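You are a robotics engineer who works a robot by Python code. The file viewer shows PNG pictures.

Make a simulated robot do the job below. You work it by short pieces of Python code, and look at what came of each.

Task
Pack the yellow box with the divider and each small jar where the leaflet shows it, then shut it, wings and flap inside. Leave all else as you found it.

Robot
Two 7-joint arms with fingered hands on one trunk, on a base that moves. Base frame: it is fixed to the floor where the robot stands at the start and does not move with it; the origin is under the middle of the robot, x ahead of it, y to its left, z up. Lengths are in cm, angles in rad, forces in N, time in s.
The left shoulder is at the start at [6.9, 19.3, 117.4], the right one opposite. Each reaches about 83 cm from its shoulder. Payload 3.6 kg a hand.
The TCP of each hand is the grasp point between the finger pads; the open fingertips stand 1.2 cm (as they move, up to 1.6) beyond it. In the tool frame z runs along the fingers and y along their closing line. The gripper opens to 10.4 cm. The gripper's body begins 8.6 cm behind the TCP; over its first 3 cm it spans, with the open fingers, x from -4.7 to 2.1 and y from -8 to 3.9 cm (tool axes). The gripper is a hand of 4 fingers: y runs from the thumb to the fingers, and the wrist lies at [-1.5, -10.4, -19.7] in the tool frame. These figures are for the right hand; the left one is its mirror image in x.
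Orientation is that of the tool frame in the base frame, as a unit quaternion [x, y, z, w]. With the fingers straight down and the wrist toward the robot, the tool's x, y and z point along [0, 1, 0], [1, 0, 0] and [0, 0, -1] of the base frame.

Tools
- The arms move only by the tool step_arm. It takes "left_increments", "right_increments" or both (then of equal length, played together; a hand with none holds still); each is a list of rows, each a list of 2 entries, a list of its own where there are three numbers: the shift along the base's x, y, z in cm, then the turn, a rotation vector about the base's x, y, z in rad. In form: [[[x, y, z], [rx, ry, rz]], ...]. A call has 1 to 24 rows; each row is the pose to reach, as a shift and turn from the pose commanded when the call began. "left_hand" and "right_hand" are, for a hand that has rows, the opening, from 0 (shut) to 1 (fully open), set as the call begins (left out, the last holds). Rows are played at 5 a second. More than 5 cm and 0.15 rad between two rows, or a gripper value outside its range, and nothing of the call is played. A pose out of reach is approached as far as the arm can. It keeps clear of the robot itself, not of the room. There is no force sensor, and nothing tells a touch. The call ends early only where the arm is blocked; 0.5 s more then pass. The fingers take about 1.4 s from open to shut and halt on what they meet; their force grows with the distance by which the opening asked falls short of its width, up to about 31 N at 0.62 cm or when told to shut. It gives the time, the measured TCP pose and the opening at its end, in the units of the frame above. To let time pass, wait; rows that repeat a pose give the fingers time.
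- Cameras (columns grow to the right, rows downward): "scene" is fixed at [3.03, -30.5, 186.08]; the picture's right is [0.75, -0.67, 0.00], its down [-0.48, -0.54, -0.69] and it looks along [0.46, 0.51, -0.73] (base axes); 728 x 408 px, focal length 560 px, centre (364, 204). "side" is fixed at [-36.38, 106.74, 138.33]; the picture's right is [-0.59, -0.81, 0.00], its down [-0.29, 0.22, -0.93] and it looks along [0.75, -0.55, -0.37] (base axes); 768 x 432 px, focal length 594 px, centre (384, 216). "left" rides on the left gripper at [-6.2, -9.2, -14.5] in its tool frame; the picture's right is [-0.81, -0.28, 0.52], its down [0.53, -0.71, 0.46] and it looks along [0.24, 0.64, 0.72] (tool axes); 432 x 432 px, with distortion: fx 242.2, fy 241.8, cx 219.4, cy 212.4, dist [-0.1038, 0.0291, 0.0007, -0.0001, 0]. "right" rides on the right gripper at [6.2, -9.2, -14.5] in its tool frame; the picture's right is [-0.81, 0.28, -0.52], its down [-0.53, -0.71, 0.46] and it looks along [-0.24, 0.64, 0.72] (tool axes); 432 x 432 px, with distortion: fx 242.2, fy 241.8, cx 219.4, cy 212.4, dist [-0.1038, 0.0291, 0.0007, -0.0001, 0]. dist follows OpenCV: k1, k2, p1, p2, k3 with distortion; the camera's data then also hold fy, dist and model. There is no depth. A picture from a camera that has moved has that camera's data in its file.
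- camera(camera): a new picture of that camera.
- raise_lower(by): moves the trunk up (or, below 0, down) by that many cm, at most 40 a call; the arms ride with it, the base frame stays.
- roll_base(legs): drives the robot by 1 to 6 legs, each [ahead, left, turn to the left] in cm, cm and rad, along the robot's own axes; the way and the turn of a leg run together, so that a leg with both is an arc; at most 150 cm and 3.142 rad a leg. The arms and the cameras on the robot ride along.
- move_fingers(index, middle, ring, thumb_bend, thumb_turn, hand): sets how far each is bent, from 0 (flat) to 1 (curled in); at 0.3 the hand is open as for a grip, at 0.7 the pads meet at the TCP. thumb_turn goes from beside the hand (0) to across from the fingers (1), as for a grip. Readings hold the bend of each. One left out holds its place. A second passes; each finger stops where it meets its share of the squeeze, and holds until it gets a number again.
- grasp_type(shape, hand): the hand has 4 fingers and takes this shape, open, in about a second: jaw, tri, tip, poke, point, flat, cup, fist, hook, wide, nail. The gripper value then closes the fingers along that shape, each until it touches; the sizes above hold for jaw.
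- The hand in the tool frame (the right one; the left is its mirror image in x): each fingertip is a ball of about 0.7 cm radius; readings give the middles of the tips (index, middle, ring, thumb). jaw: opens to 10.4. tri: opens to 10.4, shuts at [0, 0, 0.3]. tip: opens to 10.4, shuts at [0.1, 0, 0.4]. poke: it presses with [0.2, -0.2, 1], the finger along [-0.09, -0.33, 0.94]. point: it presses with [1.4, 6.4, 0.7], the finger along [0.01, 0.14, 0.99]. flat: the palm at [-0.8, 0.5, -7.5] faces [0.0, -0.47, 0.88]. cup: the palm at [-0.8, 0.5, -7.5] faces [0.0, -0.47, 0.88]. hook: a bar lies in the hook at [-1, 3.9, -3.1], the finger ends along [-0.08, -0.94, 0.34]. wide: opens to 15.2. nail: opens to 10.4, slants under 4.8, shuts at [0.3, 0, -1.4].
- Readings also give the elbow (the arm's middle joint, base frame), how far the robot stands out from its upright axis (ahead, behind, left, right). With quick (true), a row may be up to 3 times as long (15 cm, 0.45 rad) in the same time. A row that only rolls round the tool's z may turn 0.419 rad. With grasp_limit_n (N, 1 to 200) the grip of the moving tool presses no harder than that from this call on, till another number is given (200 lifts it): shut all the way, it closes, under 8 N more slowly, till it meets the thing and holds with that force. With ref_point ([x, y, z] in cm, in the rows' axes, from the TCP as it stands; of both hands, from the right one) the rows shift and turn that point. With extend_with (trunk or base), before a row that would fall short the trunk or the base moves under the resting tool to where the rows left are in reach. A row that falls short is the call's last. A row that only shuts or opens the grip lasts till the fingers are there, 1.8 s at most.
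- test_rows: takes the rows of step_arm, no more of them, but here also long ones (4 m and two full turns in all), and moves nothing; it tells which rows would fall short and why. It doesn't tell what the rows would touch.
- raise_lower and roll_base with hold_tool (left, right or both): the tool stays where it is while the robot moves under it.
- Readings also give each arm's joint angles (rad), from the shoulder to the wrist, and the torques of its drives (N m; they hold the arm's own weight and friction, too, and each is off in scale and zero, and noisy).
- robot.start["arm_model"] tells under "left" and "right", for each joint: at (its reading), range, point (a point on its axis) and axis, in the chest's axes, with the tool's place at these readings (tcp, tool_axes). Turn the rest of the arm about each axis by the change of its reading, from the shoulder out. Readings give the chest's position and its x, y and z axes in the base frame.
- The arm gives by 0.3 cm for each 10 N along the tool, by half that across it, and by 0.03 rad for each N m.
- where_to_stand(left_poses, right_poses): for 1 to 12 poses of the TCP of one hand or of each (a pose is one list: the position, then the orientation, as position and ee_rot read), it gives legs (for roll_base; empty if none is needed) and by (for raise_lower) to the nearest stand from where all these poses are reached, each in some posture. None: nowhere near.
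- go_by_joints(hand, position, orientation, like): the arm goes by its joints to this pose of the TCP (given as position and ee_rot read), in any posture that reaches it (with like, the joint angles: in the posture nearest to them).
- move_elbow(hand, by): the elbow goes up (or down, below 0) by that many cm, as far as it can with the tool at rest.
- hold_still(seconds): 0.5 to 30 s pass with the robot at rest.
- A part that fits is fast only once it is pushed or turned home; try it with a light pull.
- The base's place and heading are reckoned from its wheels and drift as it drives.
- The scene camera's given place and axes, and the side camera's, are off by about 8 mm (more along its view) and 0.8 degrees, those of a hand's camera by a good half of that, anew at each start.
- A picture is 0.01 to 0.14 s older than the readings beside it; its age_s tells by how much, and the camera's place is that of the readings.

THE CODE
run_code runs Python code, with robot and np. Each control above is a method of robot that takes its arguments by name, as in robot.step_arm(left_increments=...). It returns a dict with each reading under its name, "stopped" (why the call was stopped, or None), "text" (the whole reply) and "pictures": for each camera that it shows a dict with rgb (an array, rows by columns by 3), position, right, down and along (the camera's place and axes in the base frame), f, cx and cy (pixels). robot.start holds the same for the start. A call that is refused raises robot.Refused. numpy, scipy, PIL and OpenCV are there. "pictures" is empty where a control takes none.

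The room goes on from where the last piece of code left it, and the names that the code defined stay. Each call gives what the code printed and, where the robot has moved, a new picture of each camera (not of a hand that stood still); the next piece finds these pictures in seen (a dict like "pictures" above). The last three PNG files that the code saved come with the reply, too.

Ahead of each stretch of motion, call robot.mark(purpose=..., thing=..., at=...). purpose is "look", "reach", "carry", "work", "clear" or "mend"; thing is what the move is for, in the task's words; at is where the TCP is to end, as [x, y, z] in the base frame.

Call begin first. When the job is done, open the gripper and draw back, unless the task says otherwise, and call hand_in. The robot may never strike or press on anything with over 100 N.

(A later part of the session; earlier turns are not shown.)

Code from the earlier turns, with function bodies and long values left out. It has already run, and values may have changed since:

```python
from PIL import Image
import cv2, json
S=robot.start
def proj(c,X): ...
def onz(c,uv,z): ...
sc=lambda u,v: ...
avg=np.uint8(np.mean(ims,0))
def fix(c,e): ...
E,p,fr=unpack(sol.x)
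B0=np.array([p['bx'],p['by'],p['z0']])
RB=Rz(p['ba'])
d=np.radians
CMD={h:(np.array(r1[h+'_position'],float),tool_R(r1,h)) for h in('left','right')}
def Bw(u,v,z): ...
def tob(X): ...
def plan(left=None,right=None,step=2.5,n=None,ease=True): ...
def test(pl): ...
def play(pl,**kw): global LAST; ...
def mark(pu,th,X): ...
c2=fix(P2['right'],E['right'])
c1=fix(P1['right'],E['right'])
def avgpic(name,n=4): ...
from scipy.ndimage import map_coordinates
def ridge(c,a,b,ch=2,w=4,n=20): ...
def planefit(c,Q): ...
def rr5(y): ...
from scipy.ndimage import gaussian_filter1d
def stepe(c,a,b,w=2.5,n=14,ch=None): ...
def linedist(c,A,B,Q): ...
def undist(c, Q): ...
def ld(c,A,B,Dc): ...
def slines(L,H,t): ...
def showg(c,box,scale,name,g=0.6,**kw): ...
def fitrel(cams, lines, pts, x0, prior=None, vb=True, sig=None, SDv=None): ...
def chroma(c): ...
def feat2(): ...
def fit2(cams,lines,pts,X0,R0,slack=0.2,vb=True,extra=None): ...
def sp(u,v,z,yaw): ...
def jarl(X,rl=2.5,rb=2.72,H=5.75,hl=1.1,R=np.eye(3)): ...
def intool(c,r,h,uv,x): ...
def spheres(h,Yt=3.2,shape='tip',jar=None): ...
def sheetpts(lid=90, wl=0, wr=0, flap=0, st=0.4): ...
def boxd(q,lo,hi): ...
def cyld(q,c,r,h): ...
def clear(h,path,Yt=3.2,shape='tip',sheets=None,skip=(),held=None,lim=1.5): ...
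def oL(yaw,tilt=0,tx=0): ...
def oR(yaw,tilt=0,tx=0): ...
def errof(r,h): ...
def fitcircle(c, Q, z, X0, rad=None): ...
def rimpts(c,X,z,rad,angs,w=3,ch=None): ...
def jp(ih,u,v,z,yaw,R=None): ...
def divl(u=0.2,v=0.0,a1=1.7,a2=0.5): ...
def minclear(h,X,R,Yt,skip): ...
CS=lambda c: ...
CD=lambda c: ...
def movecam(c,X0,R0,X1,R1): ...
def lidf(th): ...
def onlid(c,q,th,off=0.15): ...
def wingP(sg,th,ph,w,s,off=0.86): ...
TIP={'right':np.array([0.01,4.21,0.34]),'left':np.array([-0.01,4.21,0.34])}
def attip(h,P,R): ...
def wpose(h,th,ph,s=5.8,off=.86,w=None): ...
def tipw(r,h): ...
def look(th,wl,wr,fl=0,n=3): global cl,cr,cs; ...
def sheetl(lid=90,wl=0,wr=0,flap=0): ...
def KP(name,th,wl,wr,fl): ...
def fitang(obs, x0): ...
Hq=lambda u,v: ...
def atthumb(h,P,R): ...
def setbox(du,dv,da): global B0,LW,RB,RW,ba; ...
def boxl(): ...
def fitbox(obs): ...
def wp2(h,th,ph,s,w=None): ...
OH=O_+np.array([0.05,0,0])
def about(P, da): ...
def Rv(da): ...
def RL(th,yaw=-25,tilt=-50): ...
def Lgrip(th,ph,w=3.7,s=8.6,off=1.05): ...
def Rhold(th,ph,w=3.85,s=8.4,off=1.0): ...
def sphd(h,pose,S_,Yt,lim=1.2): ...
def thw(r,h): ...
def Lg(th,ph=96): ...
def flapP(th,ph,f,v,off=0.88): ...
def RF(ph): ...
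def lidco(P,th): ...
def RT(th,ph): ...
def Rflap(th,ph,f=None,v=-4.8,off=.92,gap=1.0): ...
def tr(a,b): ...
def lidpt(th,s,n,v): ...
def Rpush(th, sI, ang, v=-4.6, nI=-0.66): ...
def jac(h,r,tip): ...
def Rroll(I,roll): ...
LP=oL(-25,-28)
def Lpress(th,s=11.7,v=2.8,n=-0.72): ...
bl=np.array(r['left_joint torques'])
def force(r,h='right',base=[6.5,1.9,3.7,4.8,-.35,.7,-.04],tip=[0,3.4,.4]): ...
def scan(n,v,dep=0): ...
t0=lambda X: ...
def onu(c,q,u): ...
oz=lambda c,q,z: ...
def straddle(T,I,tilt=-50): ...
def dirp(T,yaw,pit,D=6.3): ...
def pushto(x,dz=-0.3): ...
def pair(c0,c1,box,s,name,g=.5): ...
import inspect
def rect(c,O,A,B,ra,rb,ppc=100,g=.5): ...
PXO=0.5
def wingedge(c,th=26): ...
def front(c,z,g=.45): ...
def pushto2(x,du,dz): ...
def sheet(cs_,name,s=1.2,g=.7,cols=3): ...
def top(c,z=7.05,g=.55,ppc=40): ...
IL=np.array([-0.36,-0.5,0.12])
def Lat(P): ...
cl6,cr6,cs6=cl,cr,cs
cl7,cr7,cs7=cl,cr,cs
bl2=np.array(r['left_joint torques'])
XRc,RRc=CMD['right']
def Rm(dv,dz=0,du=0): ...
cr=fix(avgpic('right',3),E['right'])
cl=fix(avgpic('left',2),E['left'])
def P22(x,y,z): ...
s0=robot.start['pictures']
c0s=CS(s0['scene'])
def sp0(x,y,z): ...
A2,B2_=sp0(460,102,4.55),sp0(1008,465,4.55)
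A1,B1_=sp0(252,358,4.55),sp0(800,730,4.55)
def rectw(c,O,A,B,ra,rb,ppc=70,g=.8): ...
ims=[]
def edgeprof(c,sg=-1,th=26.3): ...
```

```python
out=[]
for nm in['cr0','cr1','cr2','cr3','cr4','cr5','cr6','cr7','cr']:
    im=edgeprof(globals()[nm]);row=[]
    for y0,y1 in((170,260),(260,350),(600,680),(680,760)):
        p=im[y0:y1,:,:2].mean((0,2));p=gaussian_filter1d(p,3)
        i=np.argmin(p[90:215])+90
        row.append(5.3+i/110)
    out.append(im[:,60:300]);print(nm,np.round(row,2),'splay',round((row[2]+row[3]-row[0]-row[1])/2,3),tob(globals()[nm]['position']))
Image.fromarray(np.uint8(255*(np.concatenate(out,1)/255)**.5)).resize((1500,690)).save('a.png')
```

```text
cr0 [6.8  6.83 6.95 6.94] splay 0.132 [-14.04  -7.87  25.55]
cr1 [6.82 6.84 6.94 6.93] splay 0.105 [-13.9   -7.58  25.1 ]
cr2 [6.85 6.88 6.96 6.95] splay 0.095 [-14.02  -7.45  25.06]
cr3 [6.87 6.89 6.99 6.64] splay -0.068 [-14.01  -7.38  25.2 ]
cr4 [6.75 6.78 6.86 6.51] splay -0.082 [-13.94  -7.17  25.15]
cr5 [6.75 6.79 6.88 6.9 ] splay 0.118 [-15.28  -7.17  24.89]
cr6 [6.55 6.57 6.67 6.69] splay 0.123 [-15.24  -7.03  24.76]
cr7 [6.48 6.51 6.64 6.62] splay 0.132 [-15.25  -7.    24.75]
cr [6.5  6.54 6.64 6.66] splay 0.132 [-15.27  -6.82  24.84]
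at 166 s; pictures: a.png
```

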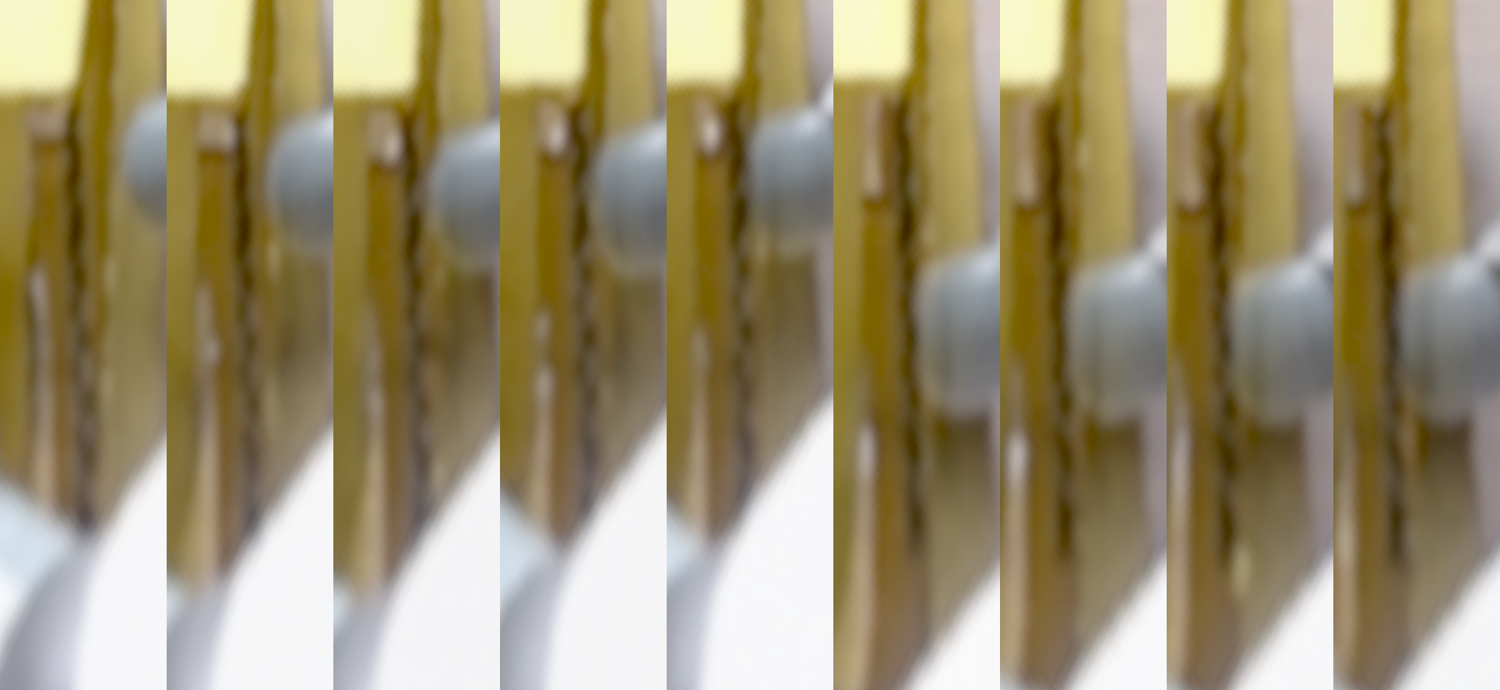

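```python
cl9,cr9=cl,cr
pl={'left':[Lat((-3.9,8.3,6.5)),Lat((-3.95,8.55,7.6)),Lat((-4.0,8.0,8.35)),Lat((-4.0,7.4,8.35)),Lat((-4.0,7.1,8.35)),Lat((-4.0,6.92,8.35))],
    'right':[Rm(0.05,.1),Rm(-0.08,.12),Rm(-0.1,.12),Rm(-0.1,.12),Rm(-0.1,.12),Rm(-0.1,.12)]}
mark('mend','left wing of the yellow box',pl['left'][-1][0])
r=play(pl)
print('tip',tob(tipw(r,'right')),'thumb',tob(thw(r,'right')),'ltip',tob(tipw(r,'left')))
force(r,'left',bl2,[0,0,.4]);force(r,'right',[6.4,-2.0,2.1,5.1,-.65,.8,.05],[0.6,1.7,.4])
cr=fix(avgpic('right',2),E['right']);cl=fix(avgpic('left',3),E['left'])
def wingedgeL(c,th=26.3):
    A=np.array(lidpt(th,12.6,0.2,0));B=np.array(lidpt(th,10.45,6.05,0))
    dd=(B-A)/np.linalg.norm(B-A)
    im=rect(c,A,[0,1,0],dd,(8.6,5.3),(-1,8),ppc=110,g=.8)
    for v in(6,6.5,7,7.5):
        x=int((8.6-v)*110);im[::8,x]=(255,0,0)
    return im
Image.fromarray(np.concatenate([wingedgeL(c) for c in(cl7,cl9,cl)],1)).save('a.png')
pair(cl9,cl,(200,170,320,330),5,'b.png',g=.8)
```

```text
t 167.9 stopped None
left [58.84 27.25 87.29] box [-3.35  7.38  8.32] err [0.02 0.33 0.03] [ 0.04 -0.17  0.21] gap 0.0 q [ 0.44  0.91 -0.04  2.15  1.28 -1.13  0.26] elb [26.26, 51.65, 97.91]
   tips [[-0.4, -0.7, 0.03], [0.93, -0.25, -5.82], [2.56, -0.49, -6.62], [0.69, 0.28, 0.03]] bend [0.74, 1.0, 1.0, 0.7, 1.0] tq [5.39, 5.01, 3.38, 4.47, 0.95, 0.9, 0.24]
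right [57.54 13.23 87.23] box [-5.63 -6.52  8.26] err [-0.02  0.    0.02] [-0.   -0.32  0.05] gap 3.59 q [ 0.58  0.21 -0.98  2.32 -0.44 -1.58  2.07] elb [29.22, -15.67, 86.46]
   tips [[0.75, 1.87, 0.38], [-0.95, -0.41, -5.08], [-2.48, -0.63, -5.9], [-0.09, -3.27, 0.35]] bend [0.62, 0.96, 0.98, 0.53, 1.0] tq [5.34, -3.09, 0.74, 5.4, -0.2, 1.2, -0.04]
tip [-3.79 -7.42  8.14] thumb [-7.63 -3.96  8.75] ltip [-4.14  7.33  8.48]
left force by hand [-0.5 -4.2  0.2]
right force by hand [-2.   2.4  0.5]
at 168 s; pictures: scene, right, left, side, a.png, b.png
```

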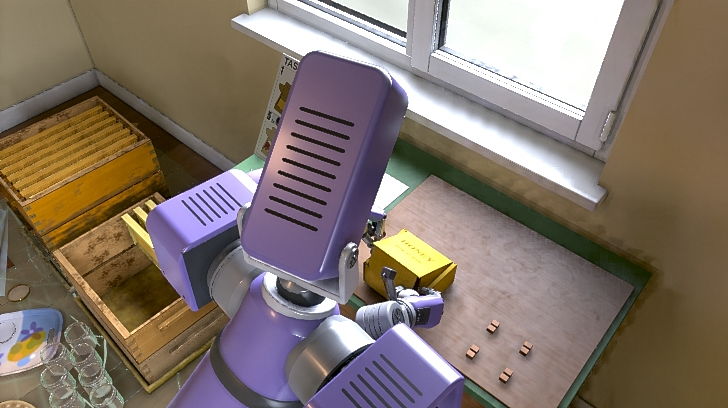

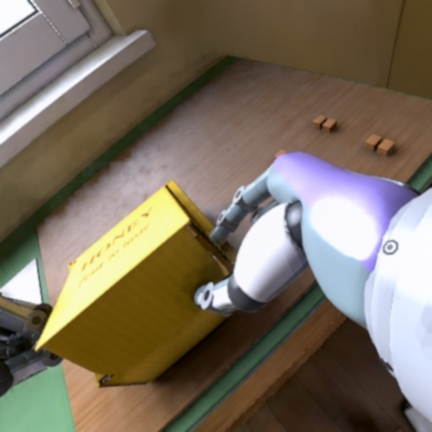

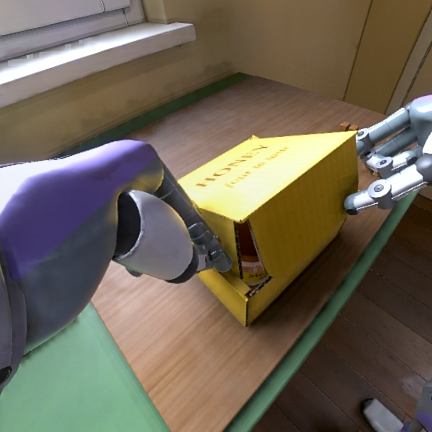

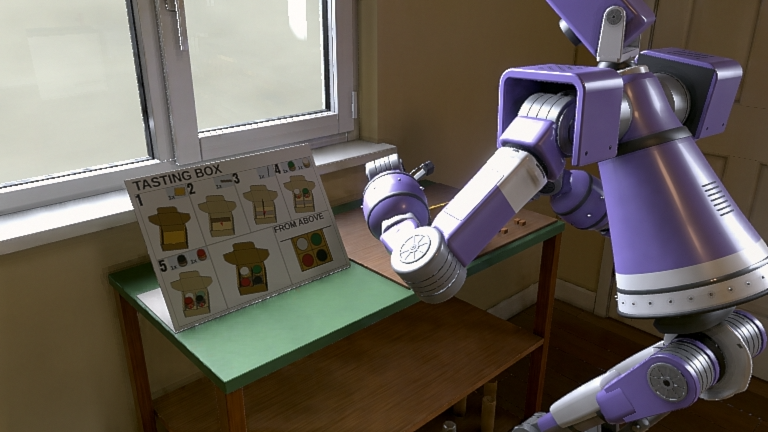

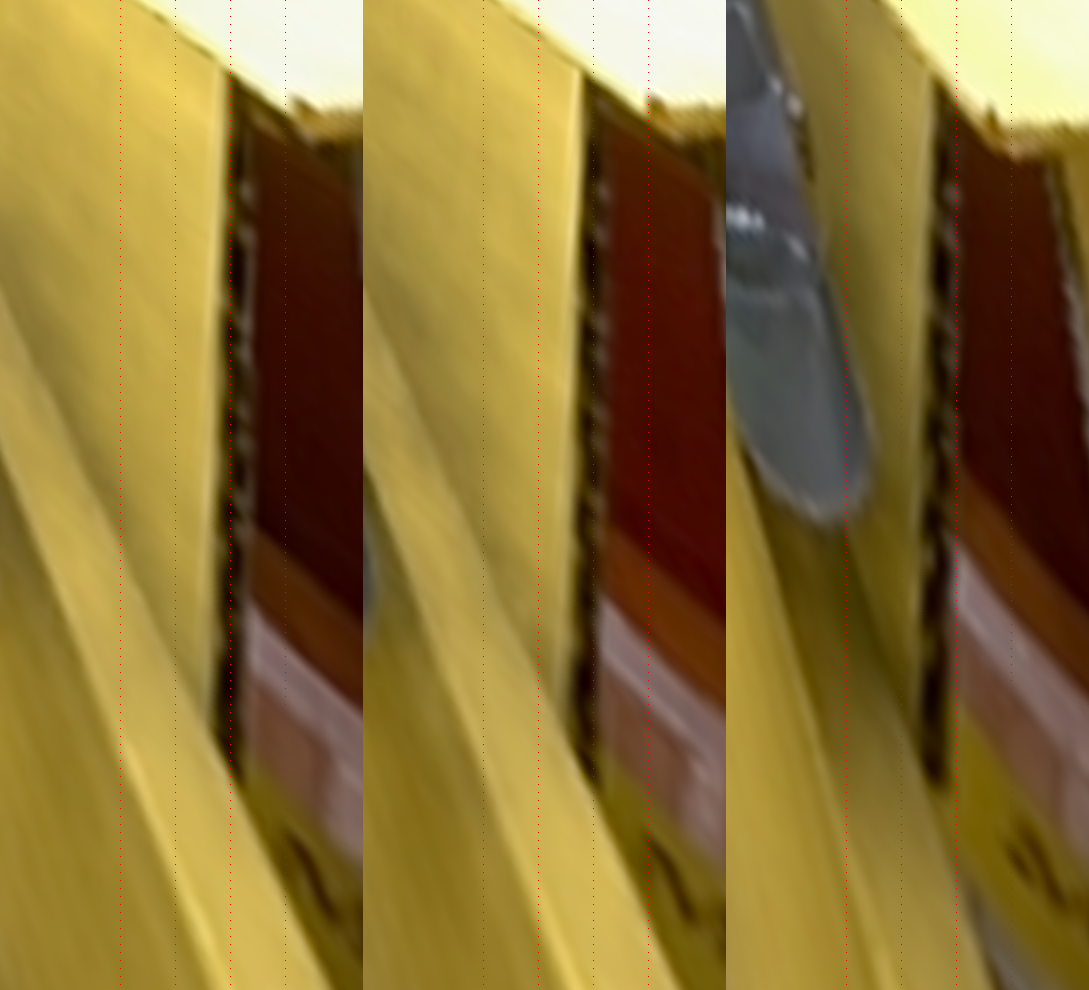

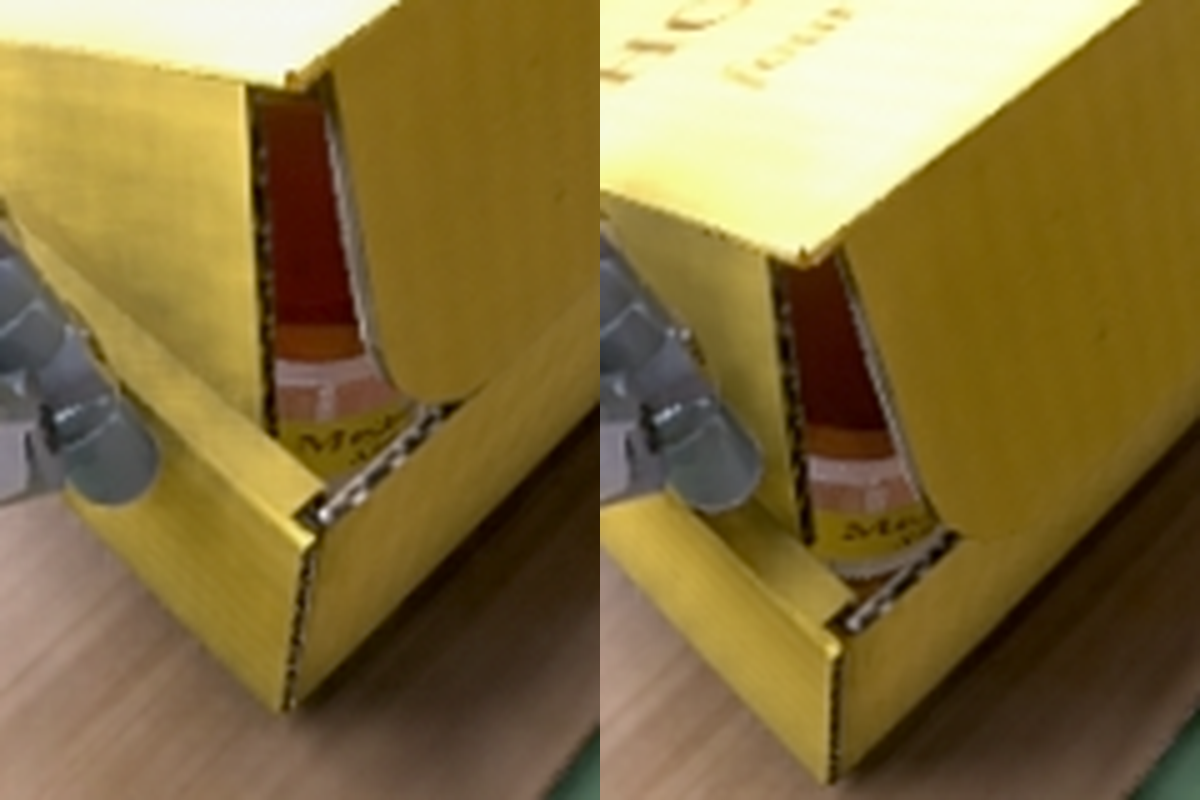

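```python
for ph_ in(95,100,104,108):
    e1,n=lidf(26);a=d(ph_);print(ph_,OH+13.4*e1+6.15*(e1*np.cos(a)+n*np.sin(a)),flapP(26,ph_,4.0,-4.0))
PT=flapP(26,108,4.0,-4.0)
XT,RT_=atthumb('right',PT,RRc)
print('index',tob(XT+RT_@TIP['right']),'tcp',tob(XT),'now',tob(CMD['right'][0]))
pr=plan(right=[(CMD['right'][0]+RB@[0.3,-0.25,0.25],RRc),(XT,RT_)],n=7)['right']
clear('right',pr[-1:],Yt=3.35,sheets=sheetpts(26,88,88,108))
Xp,Rp=Lpress(26,s=12.0,v=2.0,n=-0.9)
print(tob(Xp),tob(Xp+LP@IL),tob(Xp+LP@[.69,.28,.03]))
wl_=[Lat((-4.0,7.9,9.0)),Lat((-4.0,8.3,12.5)),Lat((-3.9,6.8,14.6)),(Xp+RB@[0.2,0.8,0.9],LP),(Xp,LP)]
plf=plan(left=wl_,n=7)['left']
for X,R in plf: print(tob(X+R@IL))
clear('left',plf,Yt=0.3,sheets=sheetpts(26,88,88,100))
pl={'left':plf,'right':pr};test(pl)
```

```text
95 [-7.35  0.    7.28] [-7.4  -4.    9.61]
100 [-6.84  0.    7.11] [-7.09 -4.    9.42]
104 [-6.42  0.    7.01] [-6.84 -4.    9.29]
108 [-6.    0.    6.93] [-6.57 -4.    9.19]
index [-2.69 -8.23  7.62] tcp [-5.04 -6.05  8.68] now [-5.6  -6.52  8.24]
right {'flap': (0.39, 'ttip', 0), 'wingR': (0.78, 'itip', 0), 'wallR': (0.15, 'itip', 0), 'wallF': (1.39, 'ttip', 0)}
[-2.87  1.39 13.54] [-3.48  1.26 13.6 ] [-2.37  1.82 13.19]
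[-4.    7.97  9.23]
[-4.    8.25 11.16]
[-3.99  8.06 13.35]
[-3.86  6.43 14.6 ]
[-3.48  4.21 14.58]
[-3.27  2.28 14.52]
[-3.48  1.26 13.6 ]
left {'lid': (0.01, 'ttip', 6), 'flap': (0.83, 'ttip', 6), 'wingL': (0.29, 'itip', 0), 'wallL': (1.02, 'ttip', 0)}
every row is in reach
left fingertips at the last pose, as now bent (base frame): [[58.9, 21.3, 92.8], [60.7, 24.8, 97.4], [61.1, 26.6, 97.3], [60.2, 21.9, 92.3]]
right fingertips at the last pose, as now bent (base frame): [[59.9, 13.1, 87.5], [55.1, 10.5, 90.3], [53.6, 9.6, 89.6], [55.8, 16.2, 88.2]]
at 168 s; pictures: scene, side
```

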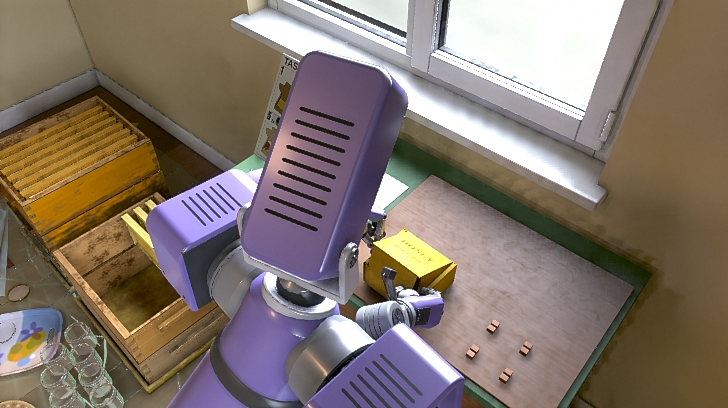

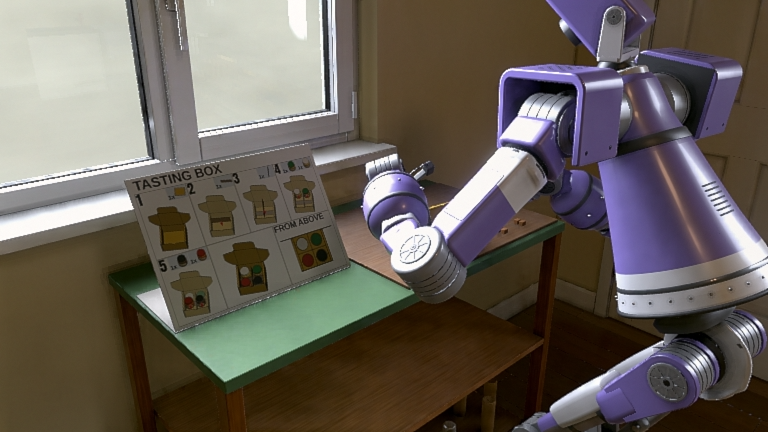

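```python
PT=flapP(26,109,3.7,-4.0)
XT,RT_=atthumb('right',PT,RRc)
pr=plan(right=[(CMD['right'][0]+RB@[0.3,-0.15,0.45],RRc),(XT,RT_)],n=7)['right']
mark('mend','lid and flap of the yellow box',Xp)
r=play({'left':plf,'right':pr},right_hand=0.44)
print('tip',tob(tipw(r,'right')),'thumb',tob(thw(r,'right')),'ltip',tob(tipw(r,'left')),'lthumb',tob(thw(r,'left')))
force(r,'left',bl,[0,0,.4])
cr=fix(avgpic('right',4),E['right']);cl=fix(avgpic('left',3),E['left']);cs=CS(avgpic('scene',4))
showg(cr,(20,150,280,410),4,'a.png',g=.6);showg(cl,(150,150,380,400),4,'b.png',g=.6)
```

```text
t 169.7 stopped None
left [59.69 21.38 92.73] box [-2.91  1.46 13.76] err [-0.05  0.07  0.22] [ 0.01 -0.23 -0.04] gap 0.0 q [ 0.71  0.87 -0.22  2.25  1.19 -1.25  0.54] elb [32.16, 50.26, 97.93]
   tips [[-0.4, -0.7, 0.03], [0.93, -0.25, -5.82], [2.56, -0.49, -6.62], [0.63, 0.41, -0.11]] bend [0.73, 1.0, 1.0, 0.7, 1.0] tq [5.56, 5.09, 4.59, 2.75, 0.18, 0.78, -0.01]
right [58.17 13.68 87.94] box [-4.97 -6.11  8.97] err [-0.02 -0.06  0.02] [ 0.1  -0.29  0.09] gap 4.61 q [ 0.61  0.19 -0.97  2.31 -0.42 -1.61  2.06] elb [30.16, -14.98, 86.66]
   tips [[0.82, 2.13, 0.54], [-0.95, -0.41, -5.08], [-2.48, -0.63, -5.9], [-0.03, -3.82, 0.37]] bend [0.59, 0.96, 0.98, 0.5, 1.0] tq [6.32, -3.45, 1.45, 4.81, -0.45, 1.15, 0.04]
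tip [-2.84 -7.08  8.73] thumb [-7.28 -3.13  9.63] ltip [-3.7   1.42 13.92] lthumb [-2.29  1.85 13.56]
left force by hand [ 0.3 -0.2 -0.1]
at 170 s; pictures: scene, right, left, side, a.png, b.png
```

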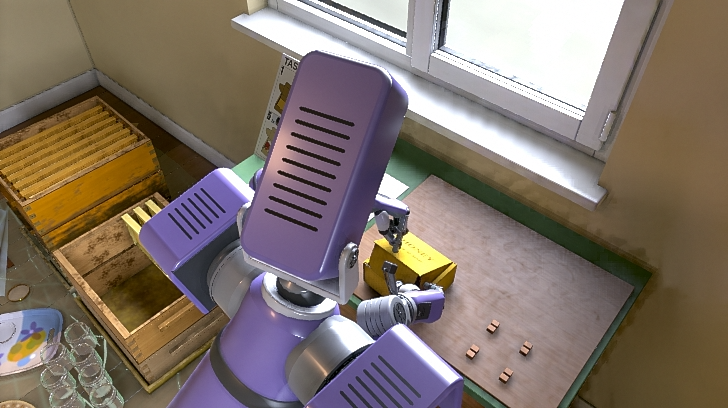

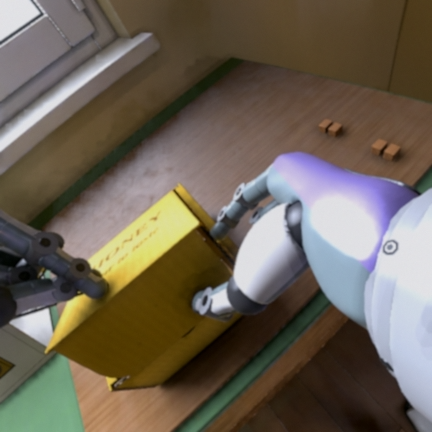

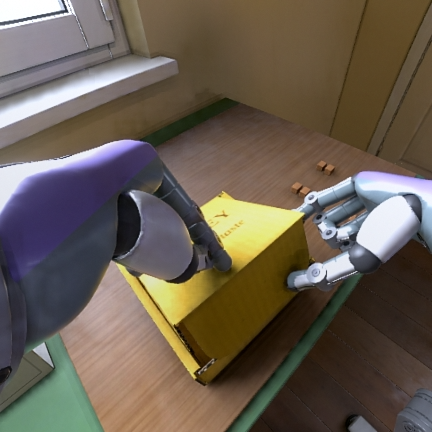

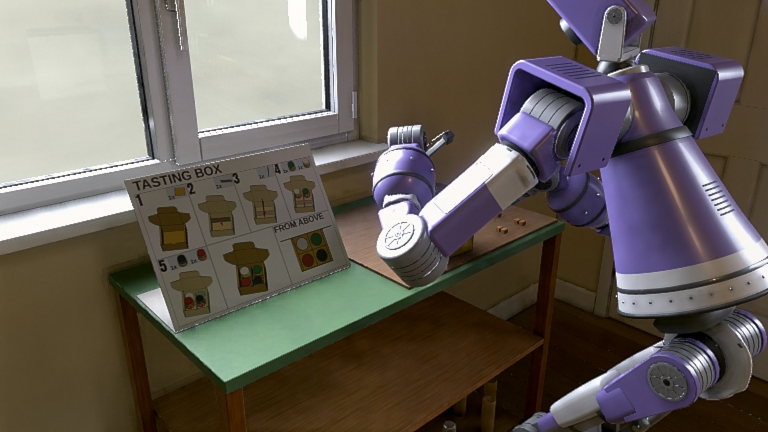

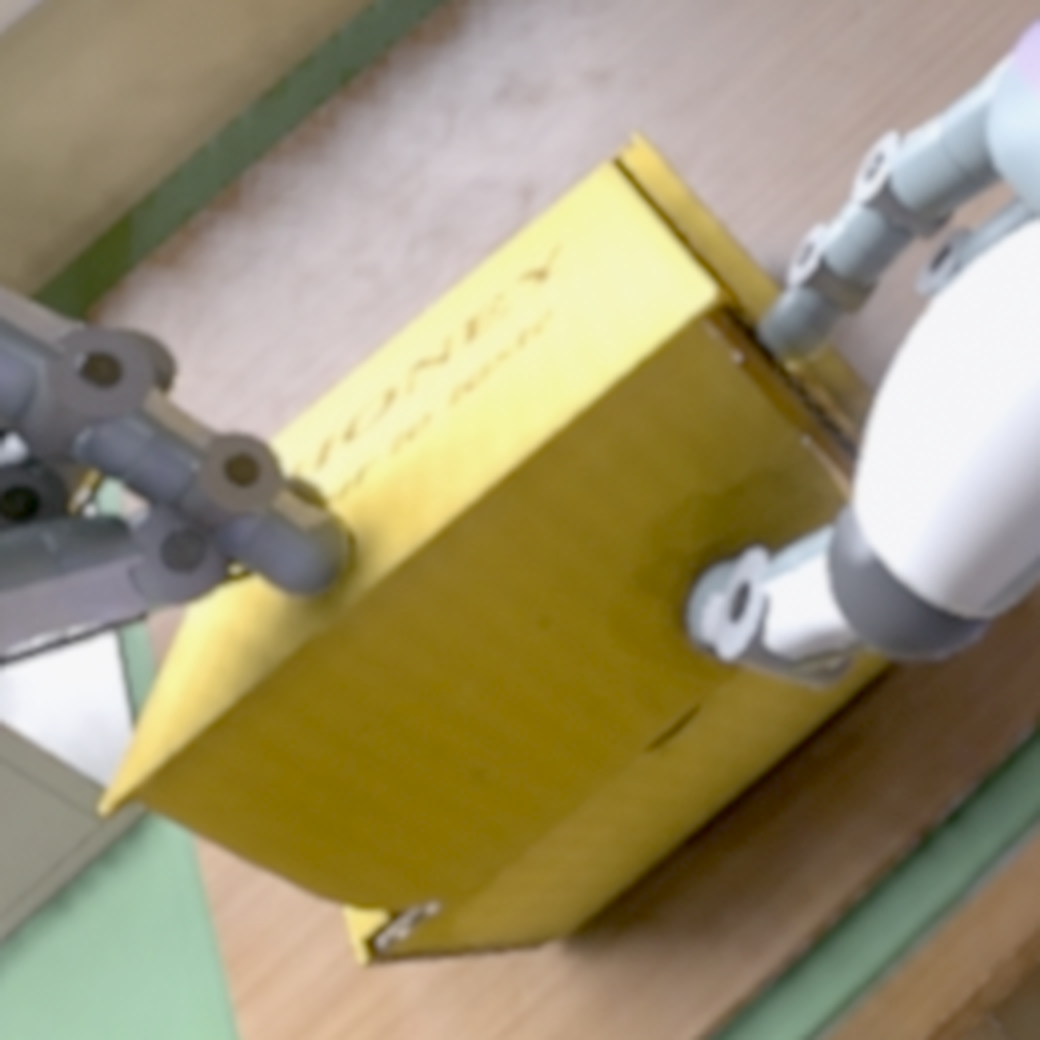

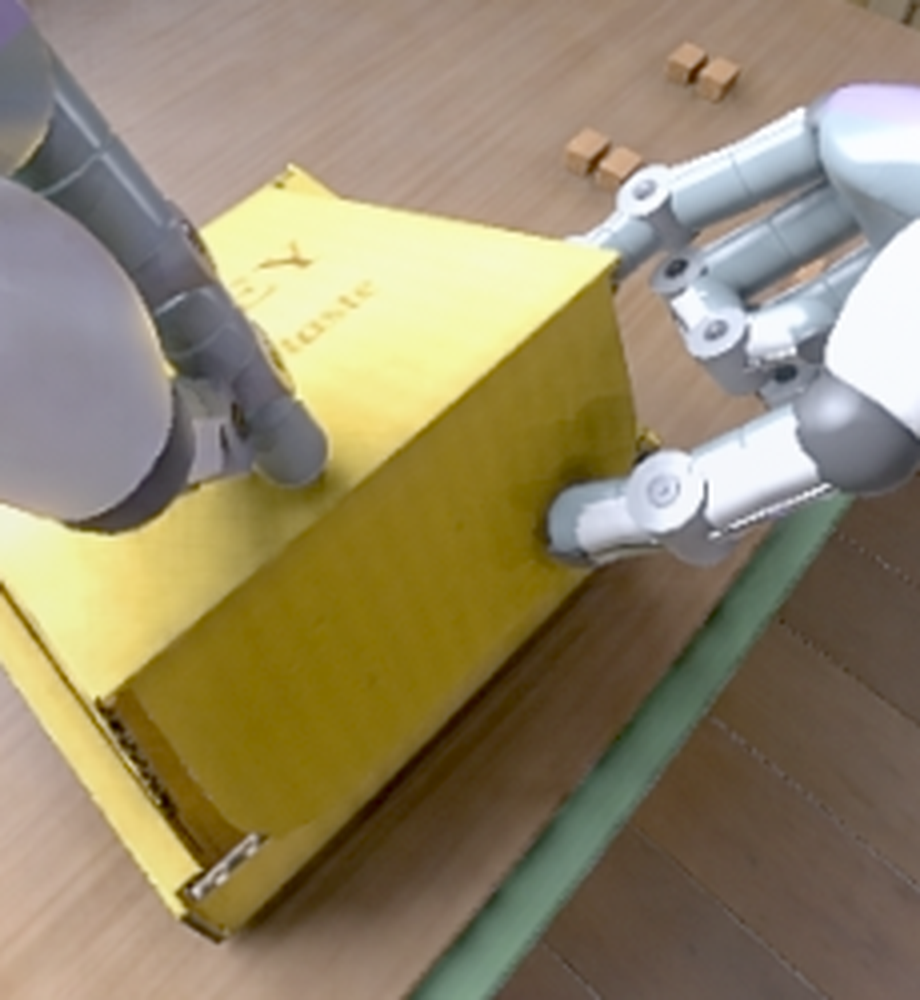

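```python
XT2=CMD['right'][0]+RB@[0.6,-1.0,0.0]
mark('mend','flap of the yellow box',XT2)
r=play({'right':[(CMD['right'][0]+RB@[0.2,-0.6,0.0],RRc),(XT2,RRc)]})
print('tip',tob(tipw(r,'right')),'thumb',tob(thw(r,'right')))
cr=fix(avgpic('right',4),E['right']);cl=fix(avgpic('left',3),E['left']);cs=CS(avgpic('scene',4))
Image.fromarray(np.concatenate([top(cl),top(cr)],1)).save('a.png')
Image.fromarray(np.concatenate([top(cs6),top(cs)],1)).save('b.png')
showg(cl,(150,150,380,400),4,'c.png',g=.6)
```

```text
t 170.7 stopped None
right [58.94 12.9  87.97] box [-4.25 -6.94  9.  ] err [0.08 0.12 0.05] [ 0.05 -0.26  0.25] gap 4.66 q [ 0.62  0.21 -0.94  2.31 -0.39 -1.59  2.05] elb [30.73, -15.82, 87.06]
   tips [[0.82, 2.13, 0.54], [-0.95, -0.41, -5.08], [-2.48, -0.63, -5.9], [0.0, -3.94, 0.3]] bend [0.58, 0.96, 0.98, 0.5, 1.0] tq [6.76, -2.46, 2.75, 5.19, -0.96, 0.48, 0.04]
tip [-2.12 -7.9   8.76] thumb [-6.67 -3.91  9.75]
at 171 s; pictures: scene, right, side, a.png, b.png, c.png
```

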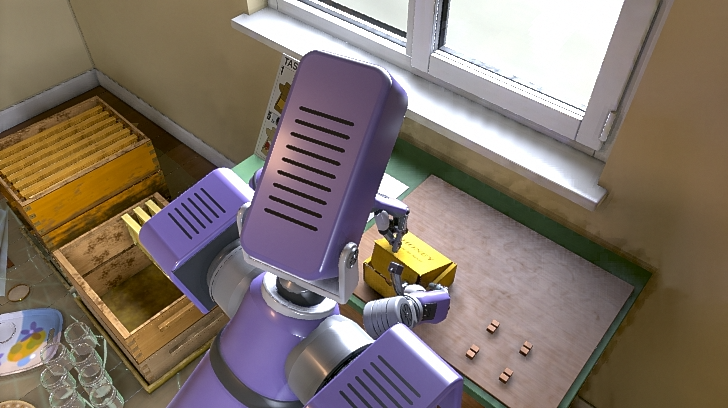

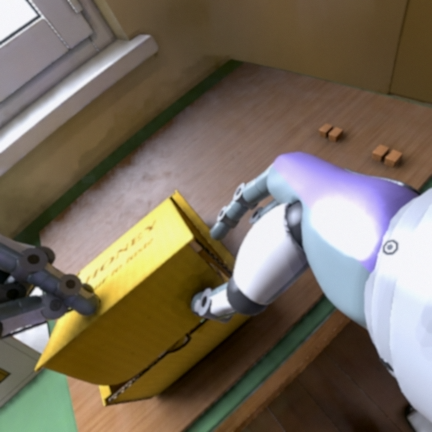

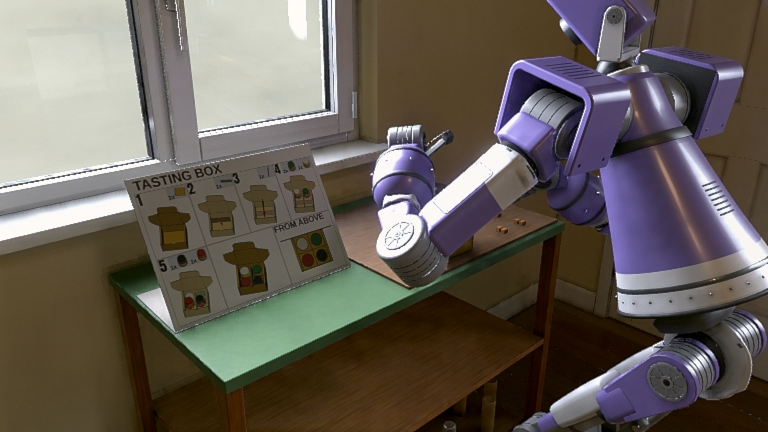

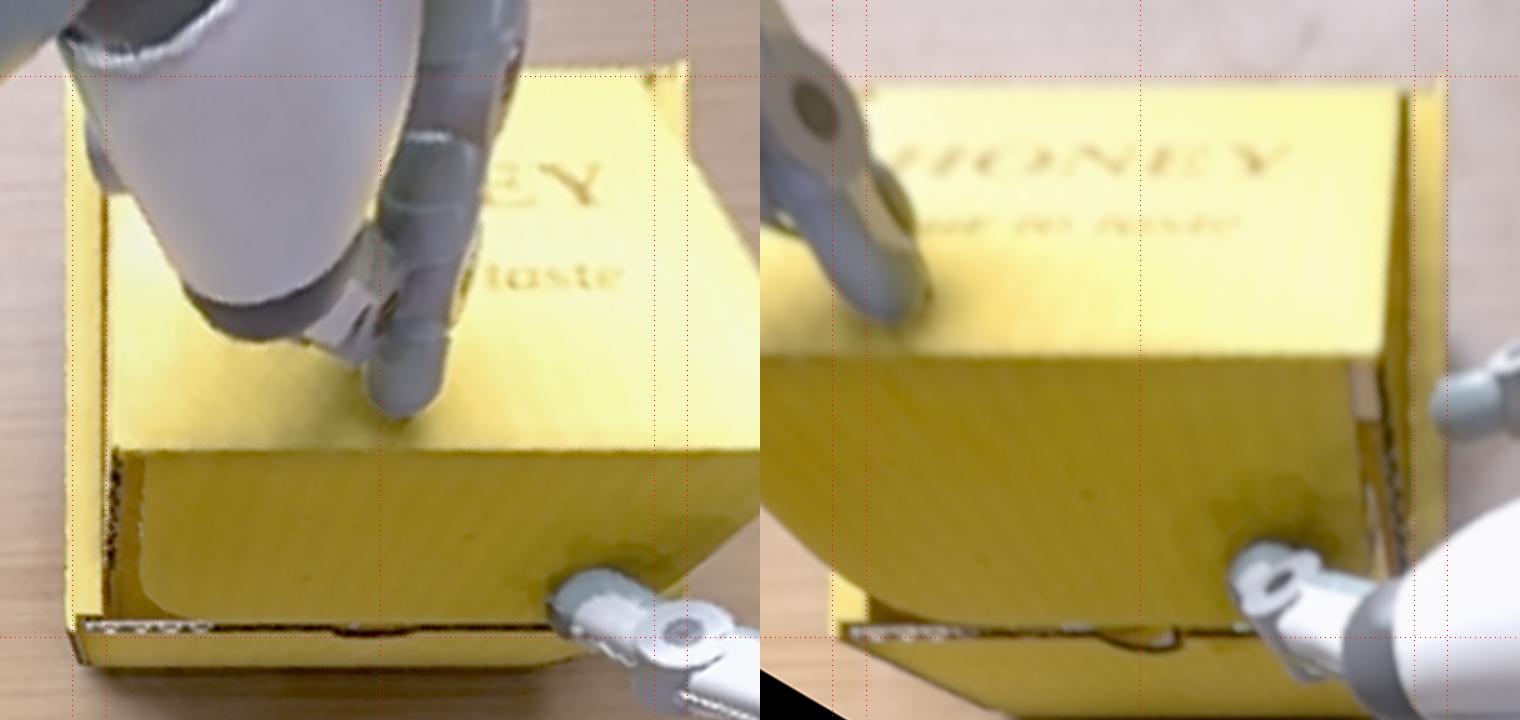

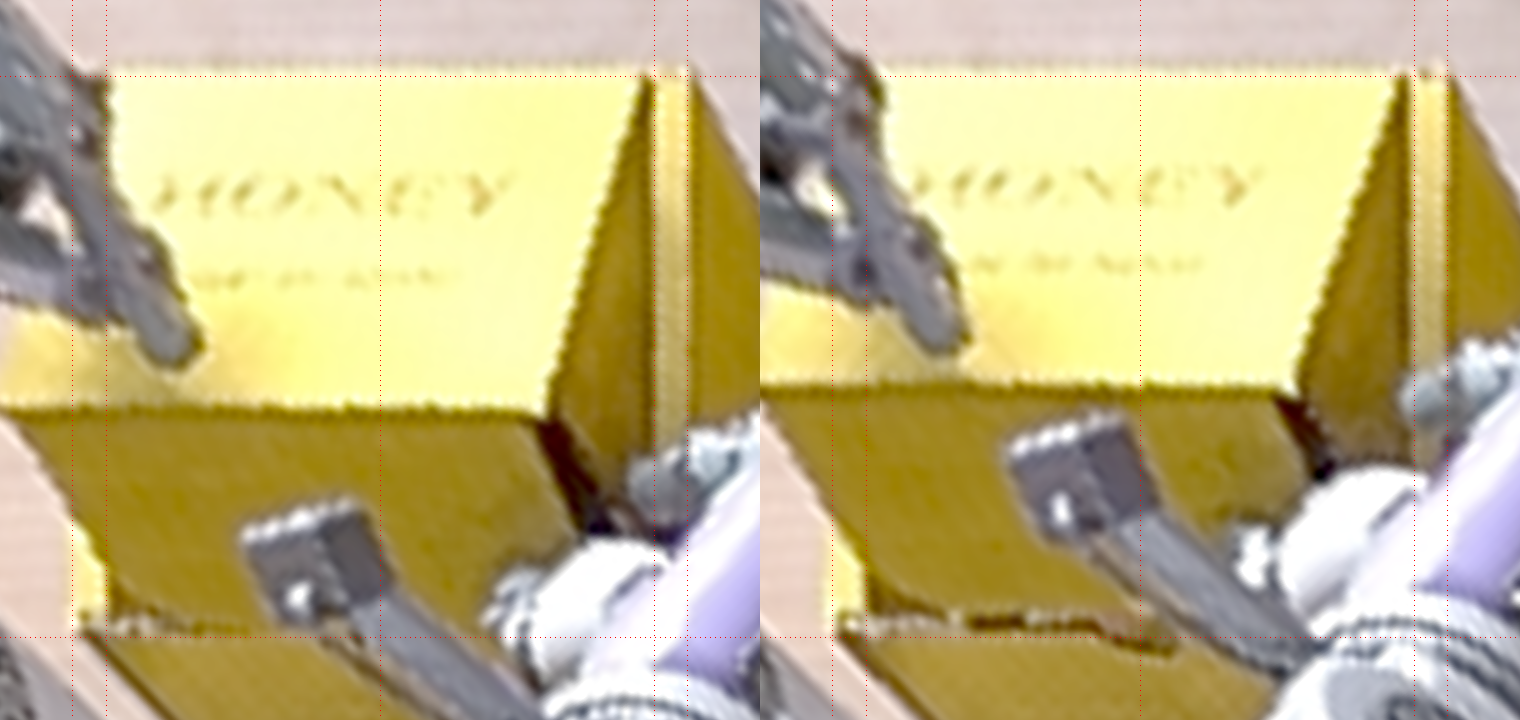

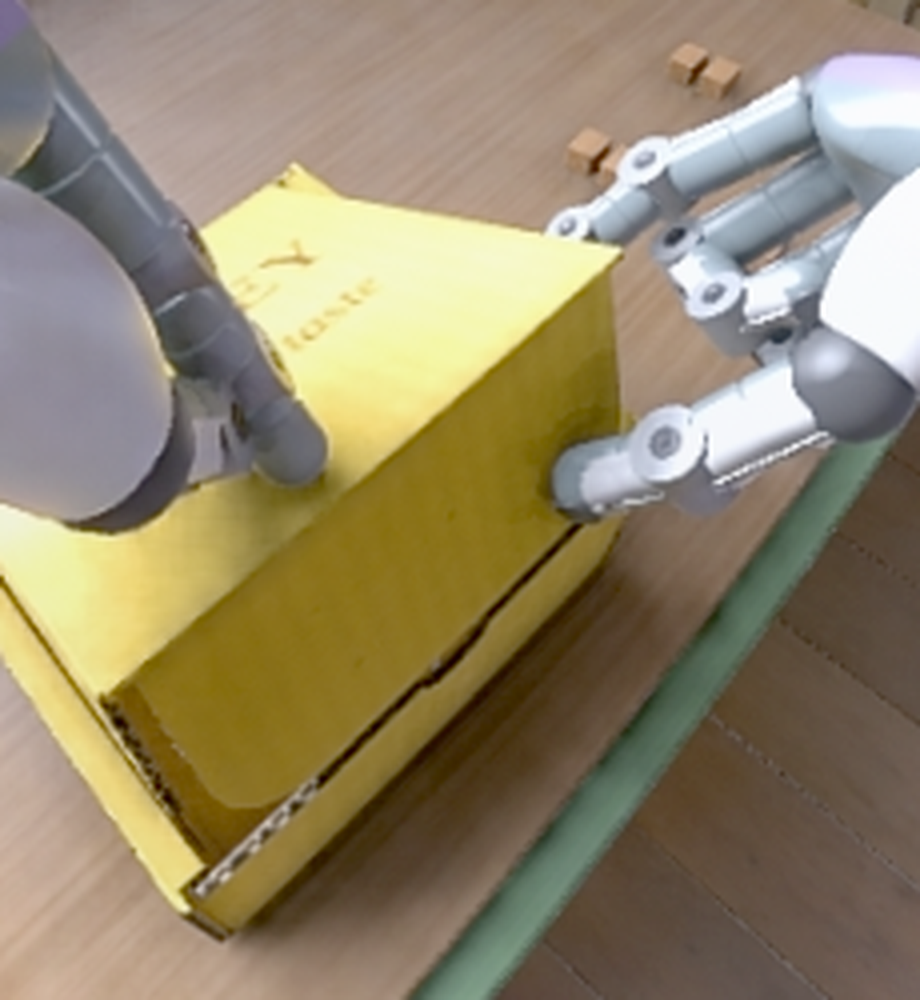

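```python
cq=dict(cr);cq['position']=cr['position']+np.array([58.17,13.68,87.94])-np.array([58.94,12.9,87.97])
f=lambda x,y,z:tob(onz(cq,np.array([20+x/4,150+y/4]),B0[2]+z))
print('back corner',f(637,135,7.05),'wall',f(780,290,7.05),f(866,393,7.05),'FL corner',f(362,965,7.05),'lid corner',f(720,298,13.4),'wing edge',f(845,440,7.6),f(790,378,10))
def lidang(c,ths=np.arange(20,33,.1)):
    g=c['rgb'].astype(float).mean(2);o=[]
    for th in ths:
        vs=np.linspace(-5,-0.5,20)
        A=proj(c,np.array([Bw(*lidpt(th,13.5,-0.14,v)) for v in vs]))
        Bq_=proj(c,np.array([Bw(*lidpt(th+.5,13.5,-0.14,v)) for v in vs]))
        o.append(map_coordinates(g,[A[:,1]-.5,A[:,0]-.5],order=1).mean())
    o=np.gradient(gaussian_filter1d(np.array(o),3));return round(ths[np.argmax(o)],2)
for nm in('cs6','cs7','cs','cr6','cr7','cr9','cr','cl6','cl'): print(nm,lidang(globals()[nm]))
Image.fromarray(np.concatenate([front(cl,4.85),front(cr,4.85)],0)).save('a.png')
Image.fromarray(np.concatenate([wingedge(cr9),wingedge(cr,27.5),wingedgeL(cl,27.5)],1)).save('b.png')
```

```text
back corner [ 6.79 -7.51  7.05] wall [-0.82 -7.59  7.05] [-4.45 -7.48  7.05] FL corner [-7.02  7.66  7.05] lid corner [-4.95 -6.44 13.4 ] wing edge [-5.27 -6.48  7.6 ] [-4.79 -6.45 10.  ]
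cs6 26.9
cs7 26.7
cs 29.1
cr6 26.1
cr7 26.1
cr9 26.1
cr 28.3
cl6 26.9
cl 29.3
at 171 s; pictures: a.png, b.png
```

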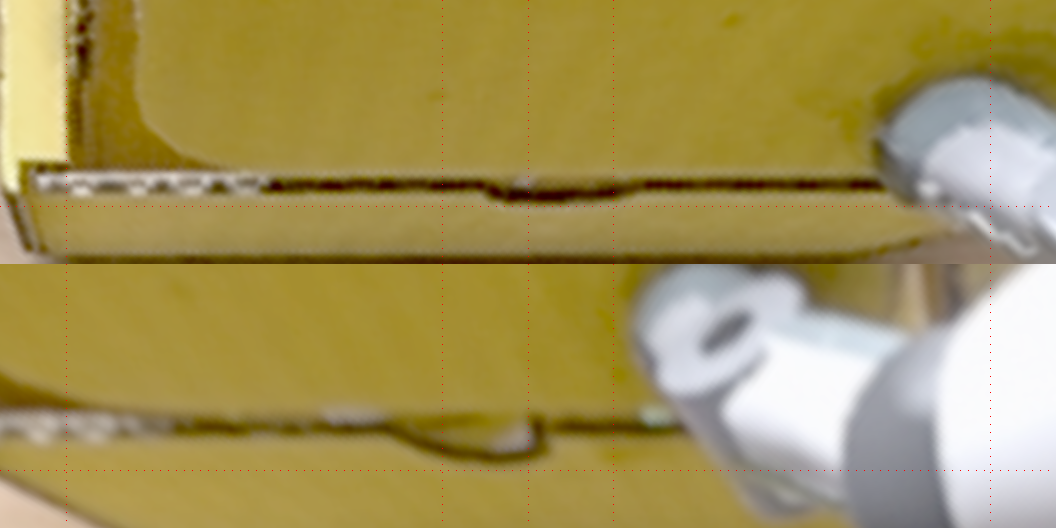

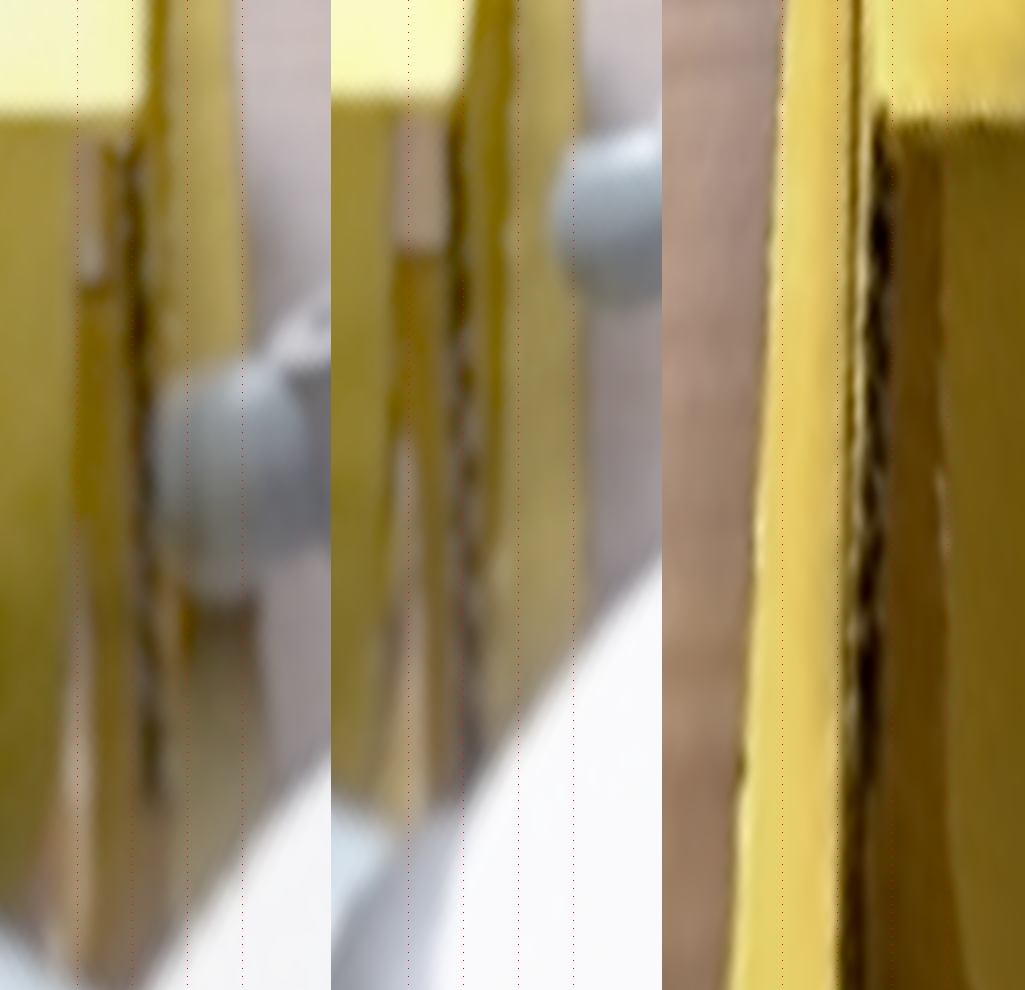

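```python
XP0=CMD['left'][0].copy();XH0=CMD['right'][0].copy()
dn=RB@np.array([-np.sin(d(14)),0,-np.cos(d(14))])
LOG=[]
def pressto(x,n=3,right=None):
    global r,cr,cl,cs
    pl=plan(left=[(XP0+dn*x,LP)],right=right,n=n)
    r=play(pl)
    force(r,'left',bl,[0,0,.4])
    cr=fix(avgpic('right',3),E['right']);cl=fix(avgpic('left',2),E['left']);cs=CS(avgpic('scene',3))
    ths=np.arange(5,33,.1)
    print(x,'lid',lidang(cr,ths),lidang(cs,ths),lidang(cl,ths),'ltip',tob(tipw(r,'left')),tob(thw(r,'left')))
    LOG.append((x,r,cr,cl,cs))
mark('work','lid of the yellow box',XP0+dn*1.0)
pressto(1.0,right=[(XH0+RB@[0.15,0,0],RRc)])
showg(cr,(20,150,280,410),4,'a.png',g=.6);showg(cl,(130,150,380,400),4,'b.png',g=.6)
```

```text
t 171.8 stopped None
left [59.65 21.29 92.04] box [-2.96  1.38 13.07] err [ 0.15 -0.01  0.5 ] [-0.27 -0.42  0.03] gap 0.0 q [ 0.68  0.86 -0.21  2.25  1.17 -1.24  0.53] elb [31.57, 50.54, 97.39]
   tips [[-0.4, -0.7, 0.03], [0.93, -0.25, -5.82], [2.56, -0.49, -6.62], [0.61, 0.36, -0.08]] bend [0.74, 1.0, 1.0, 0.7, 1.0] tq [3.14, 5.13, 1.52, 1.54, 0.02, -0.5, -0.26]
right [58.91 12.88 87.96] box [-4.28 -6.96  8.99] err [-0.1   0.09  0.04] [-0.01 -0.39  0.18] gap 4.45 q [ 0.62  0.21 -0.94  2.31 -0.39 -1.58  2.05] elb [30.7, -15.75, 86.73]
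   tips [[0.82, 2.13, 0.54], [-0.95, -0.41, -5.08], [-2.48, -0.63, -5.9], [-0.2, -3.61, 0.33]] bend [0.58, 0.96, 0.98, 0.52, 1.0] tq [6.89, -2.68, 2.43, 5.18, -0.99, 0.71, 0.12]
left force by hand [-1.1 -0.9 -8.1]
1.0 lid 25.9 26.5 26.5 ltip [-3.75  1.33 13.22] [-2.39  1.75 12.85]
at 172 s; pictures: scene, left, side, a.png, b.png
```

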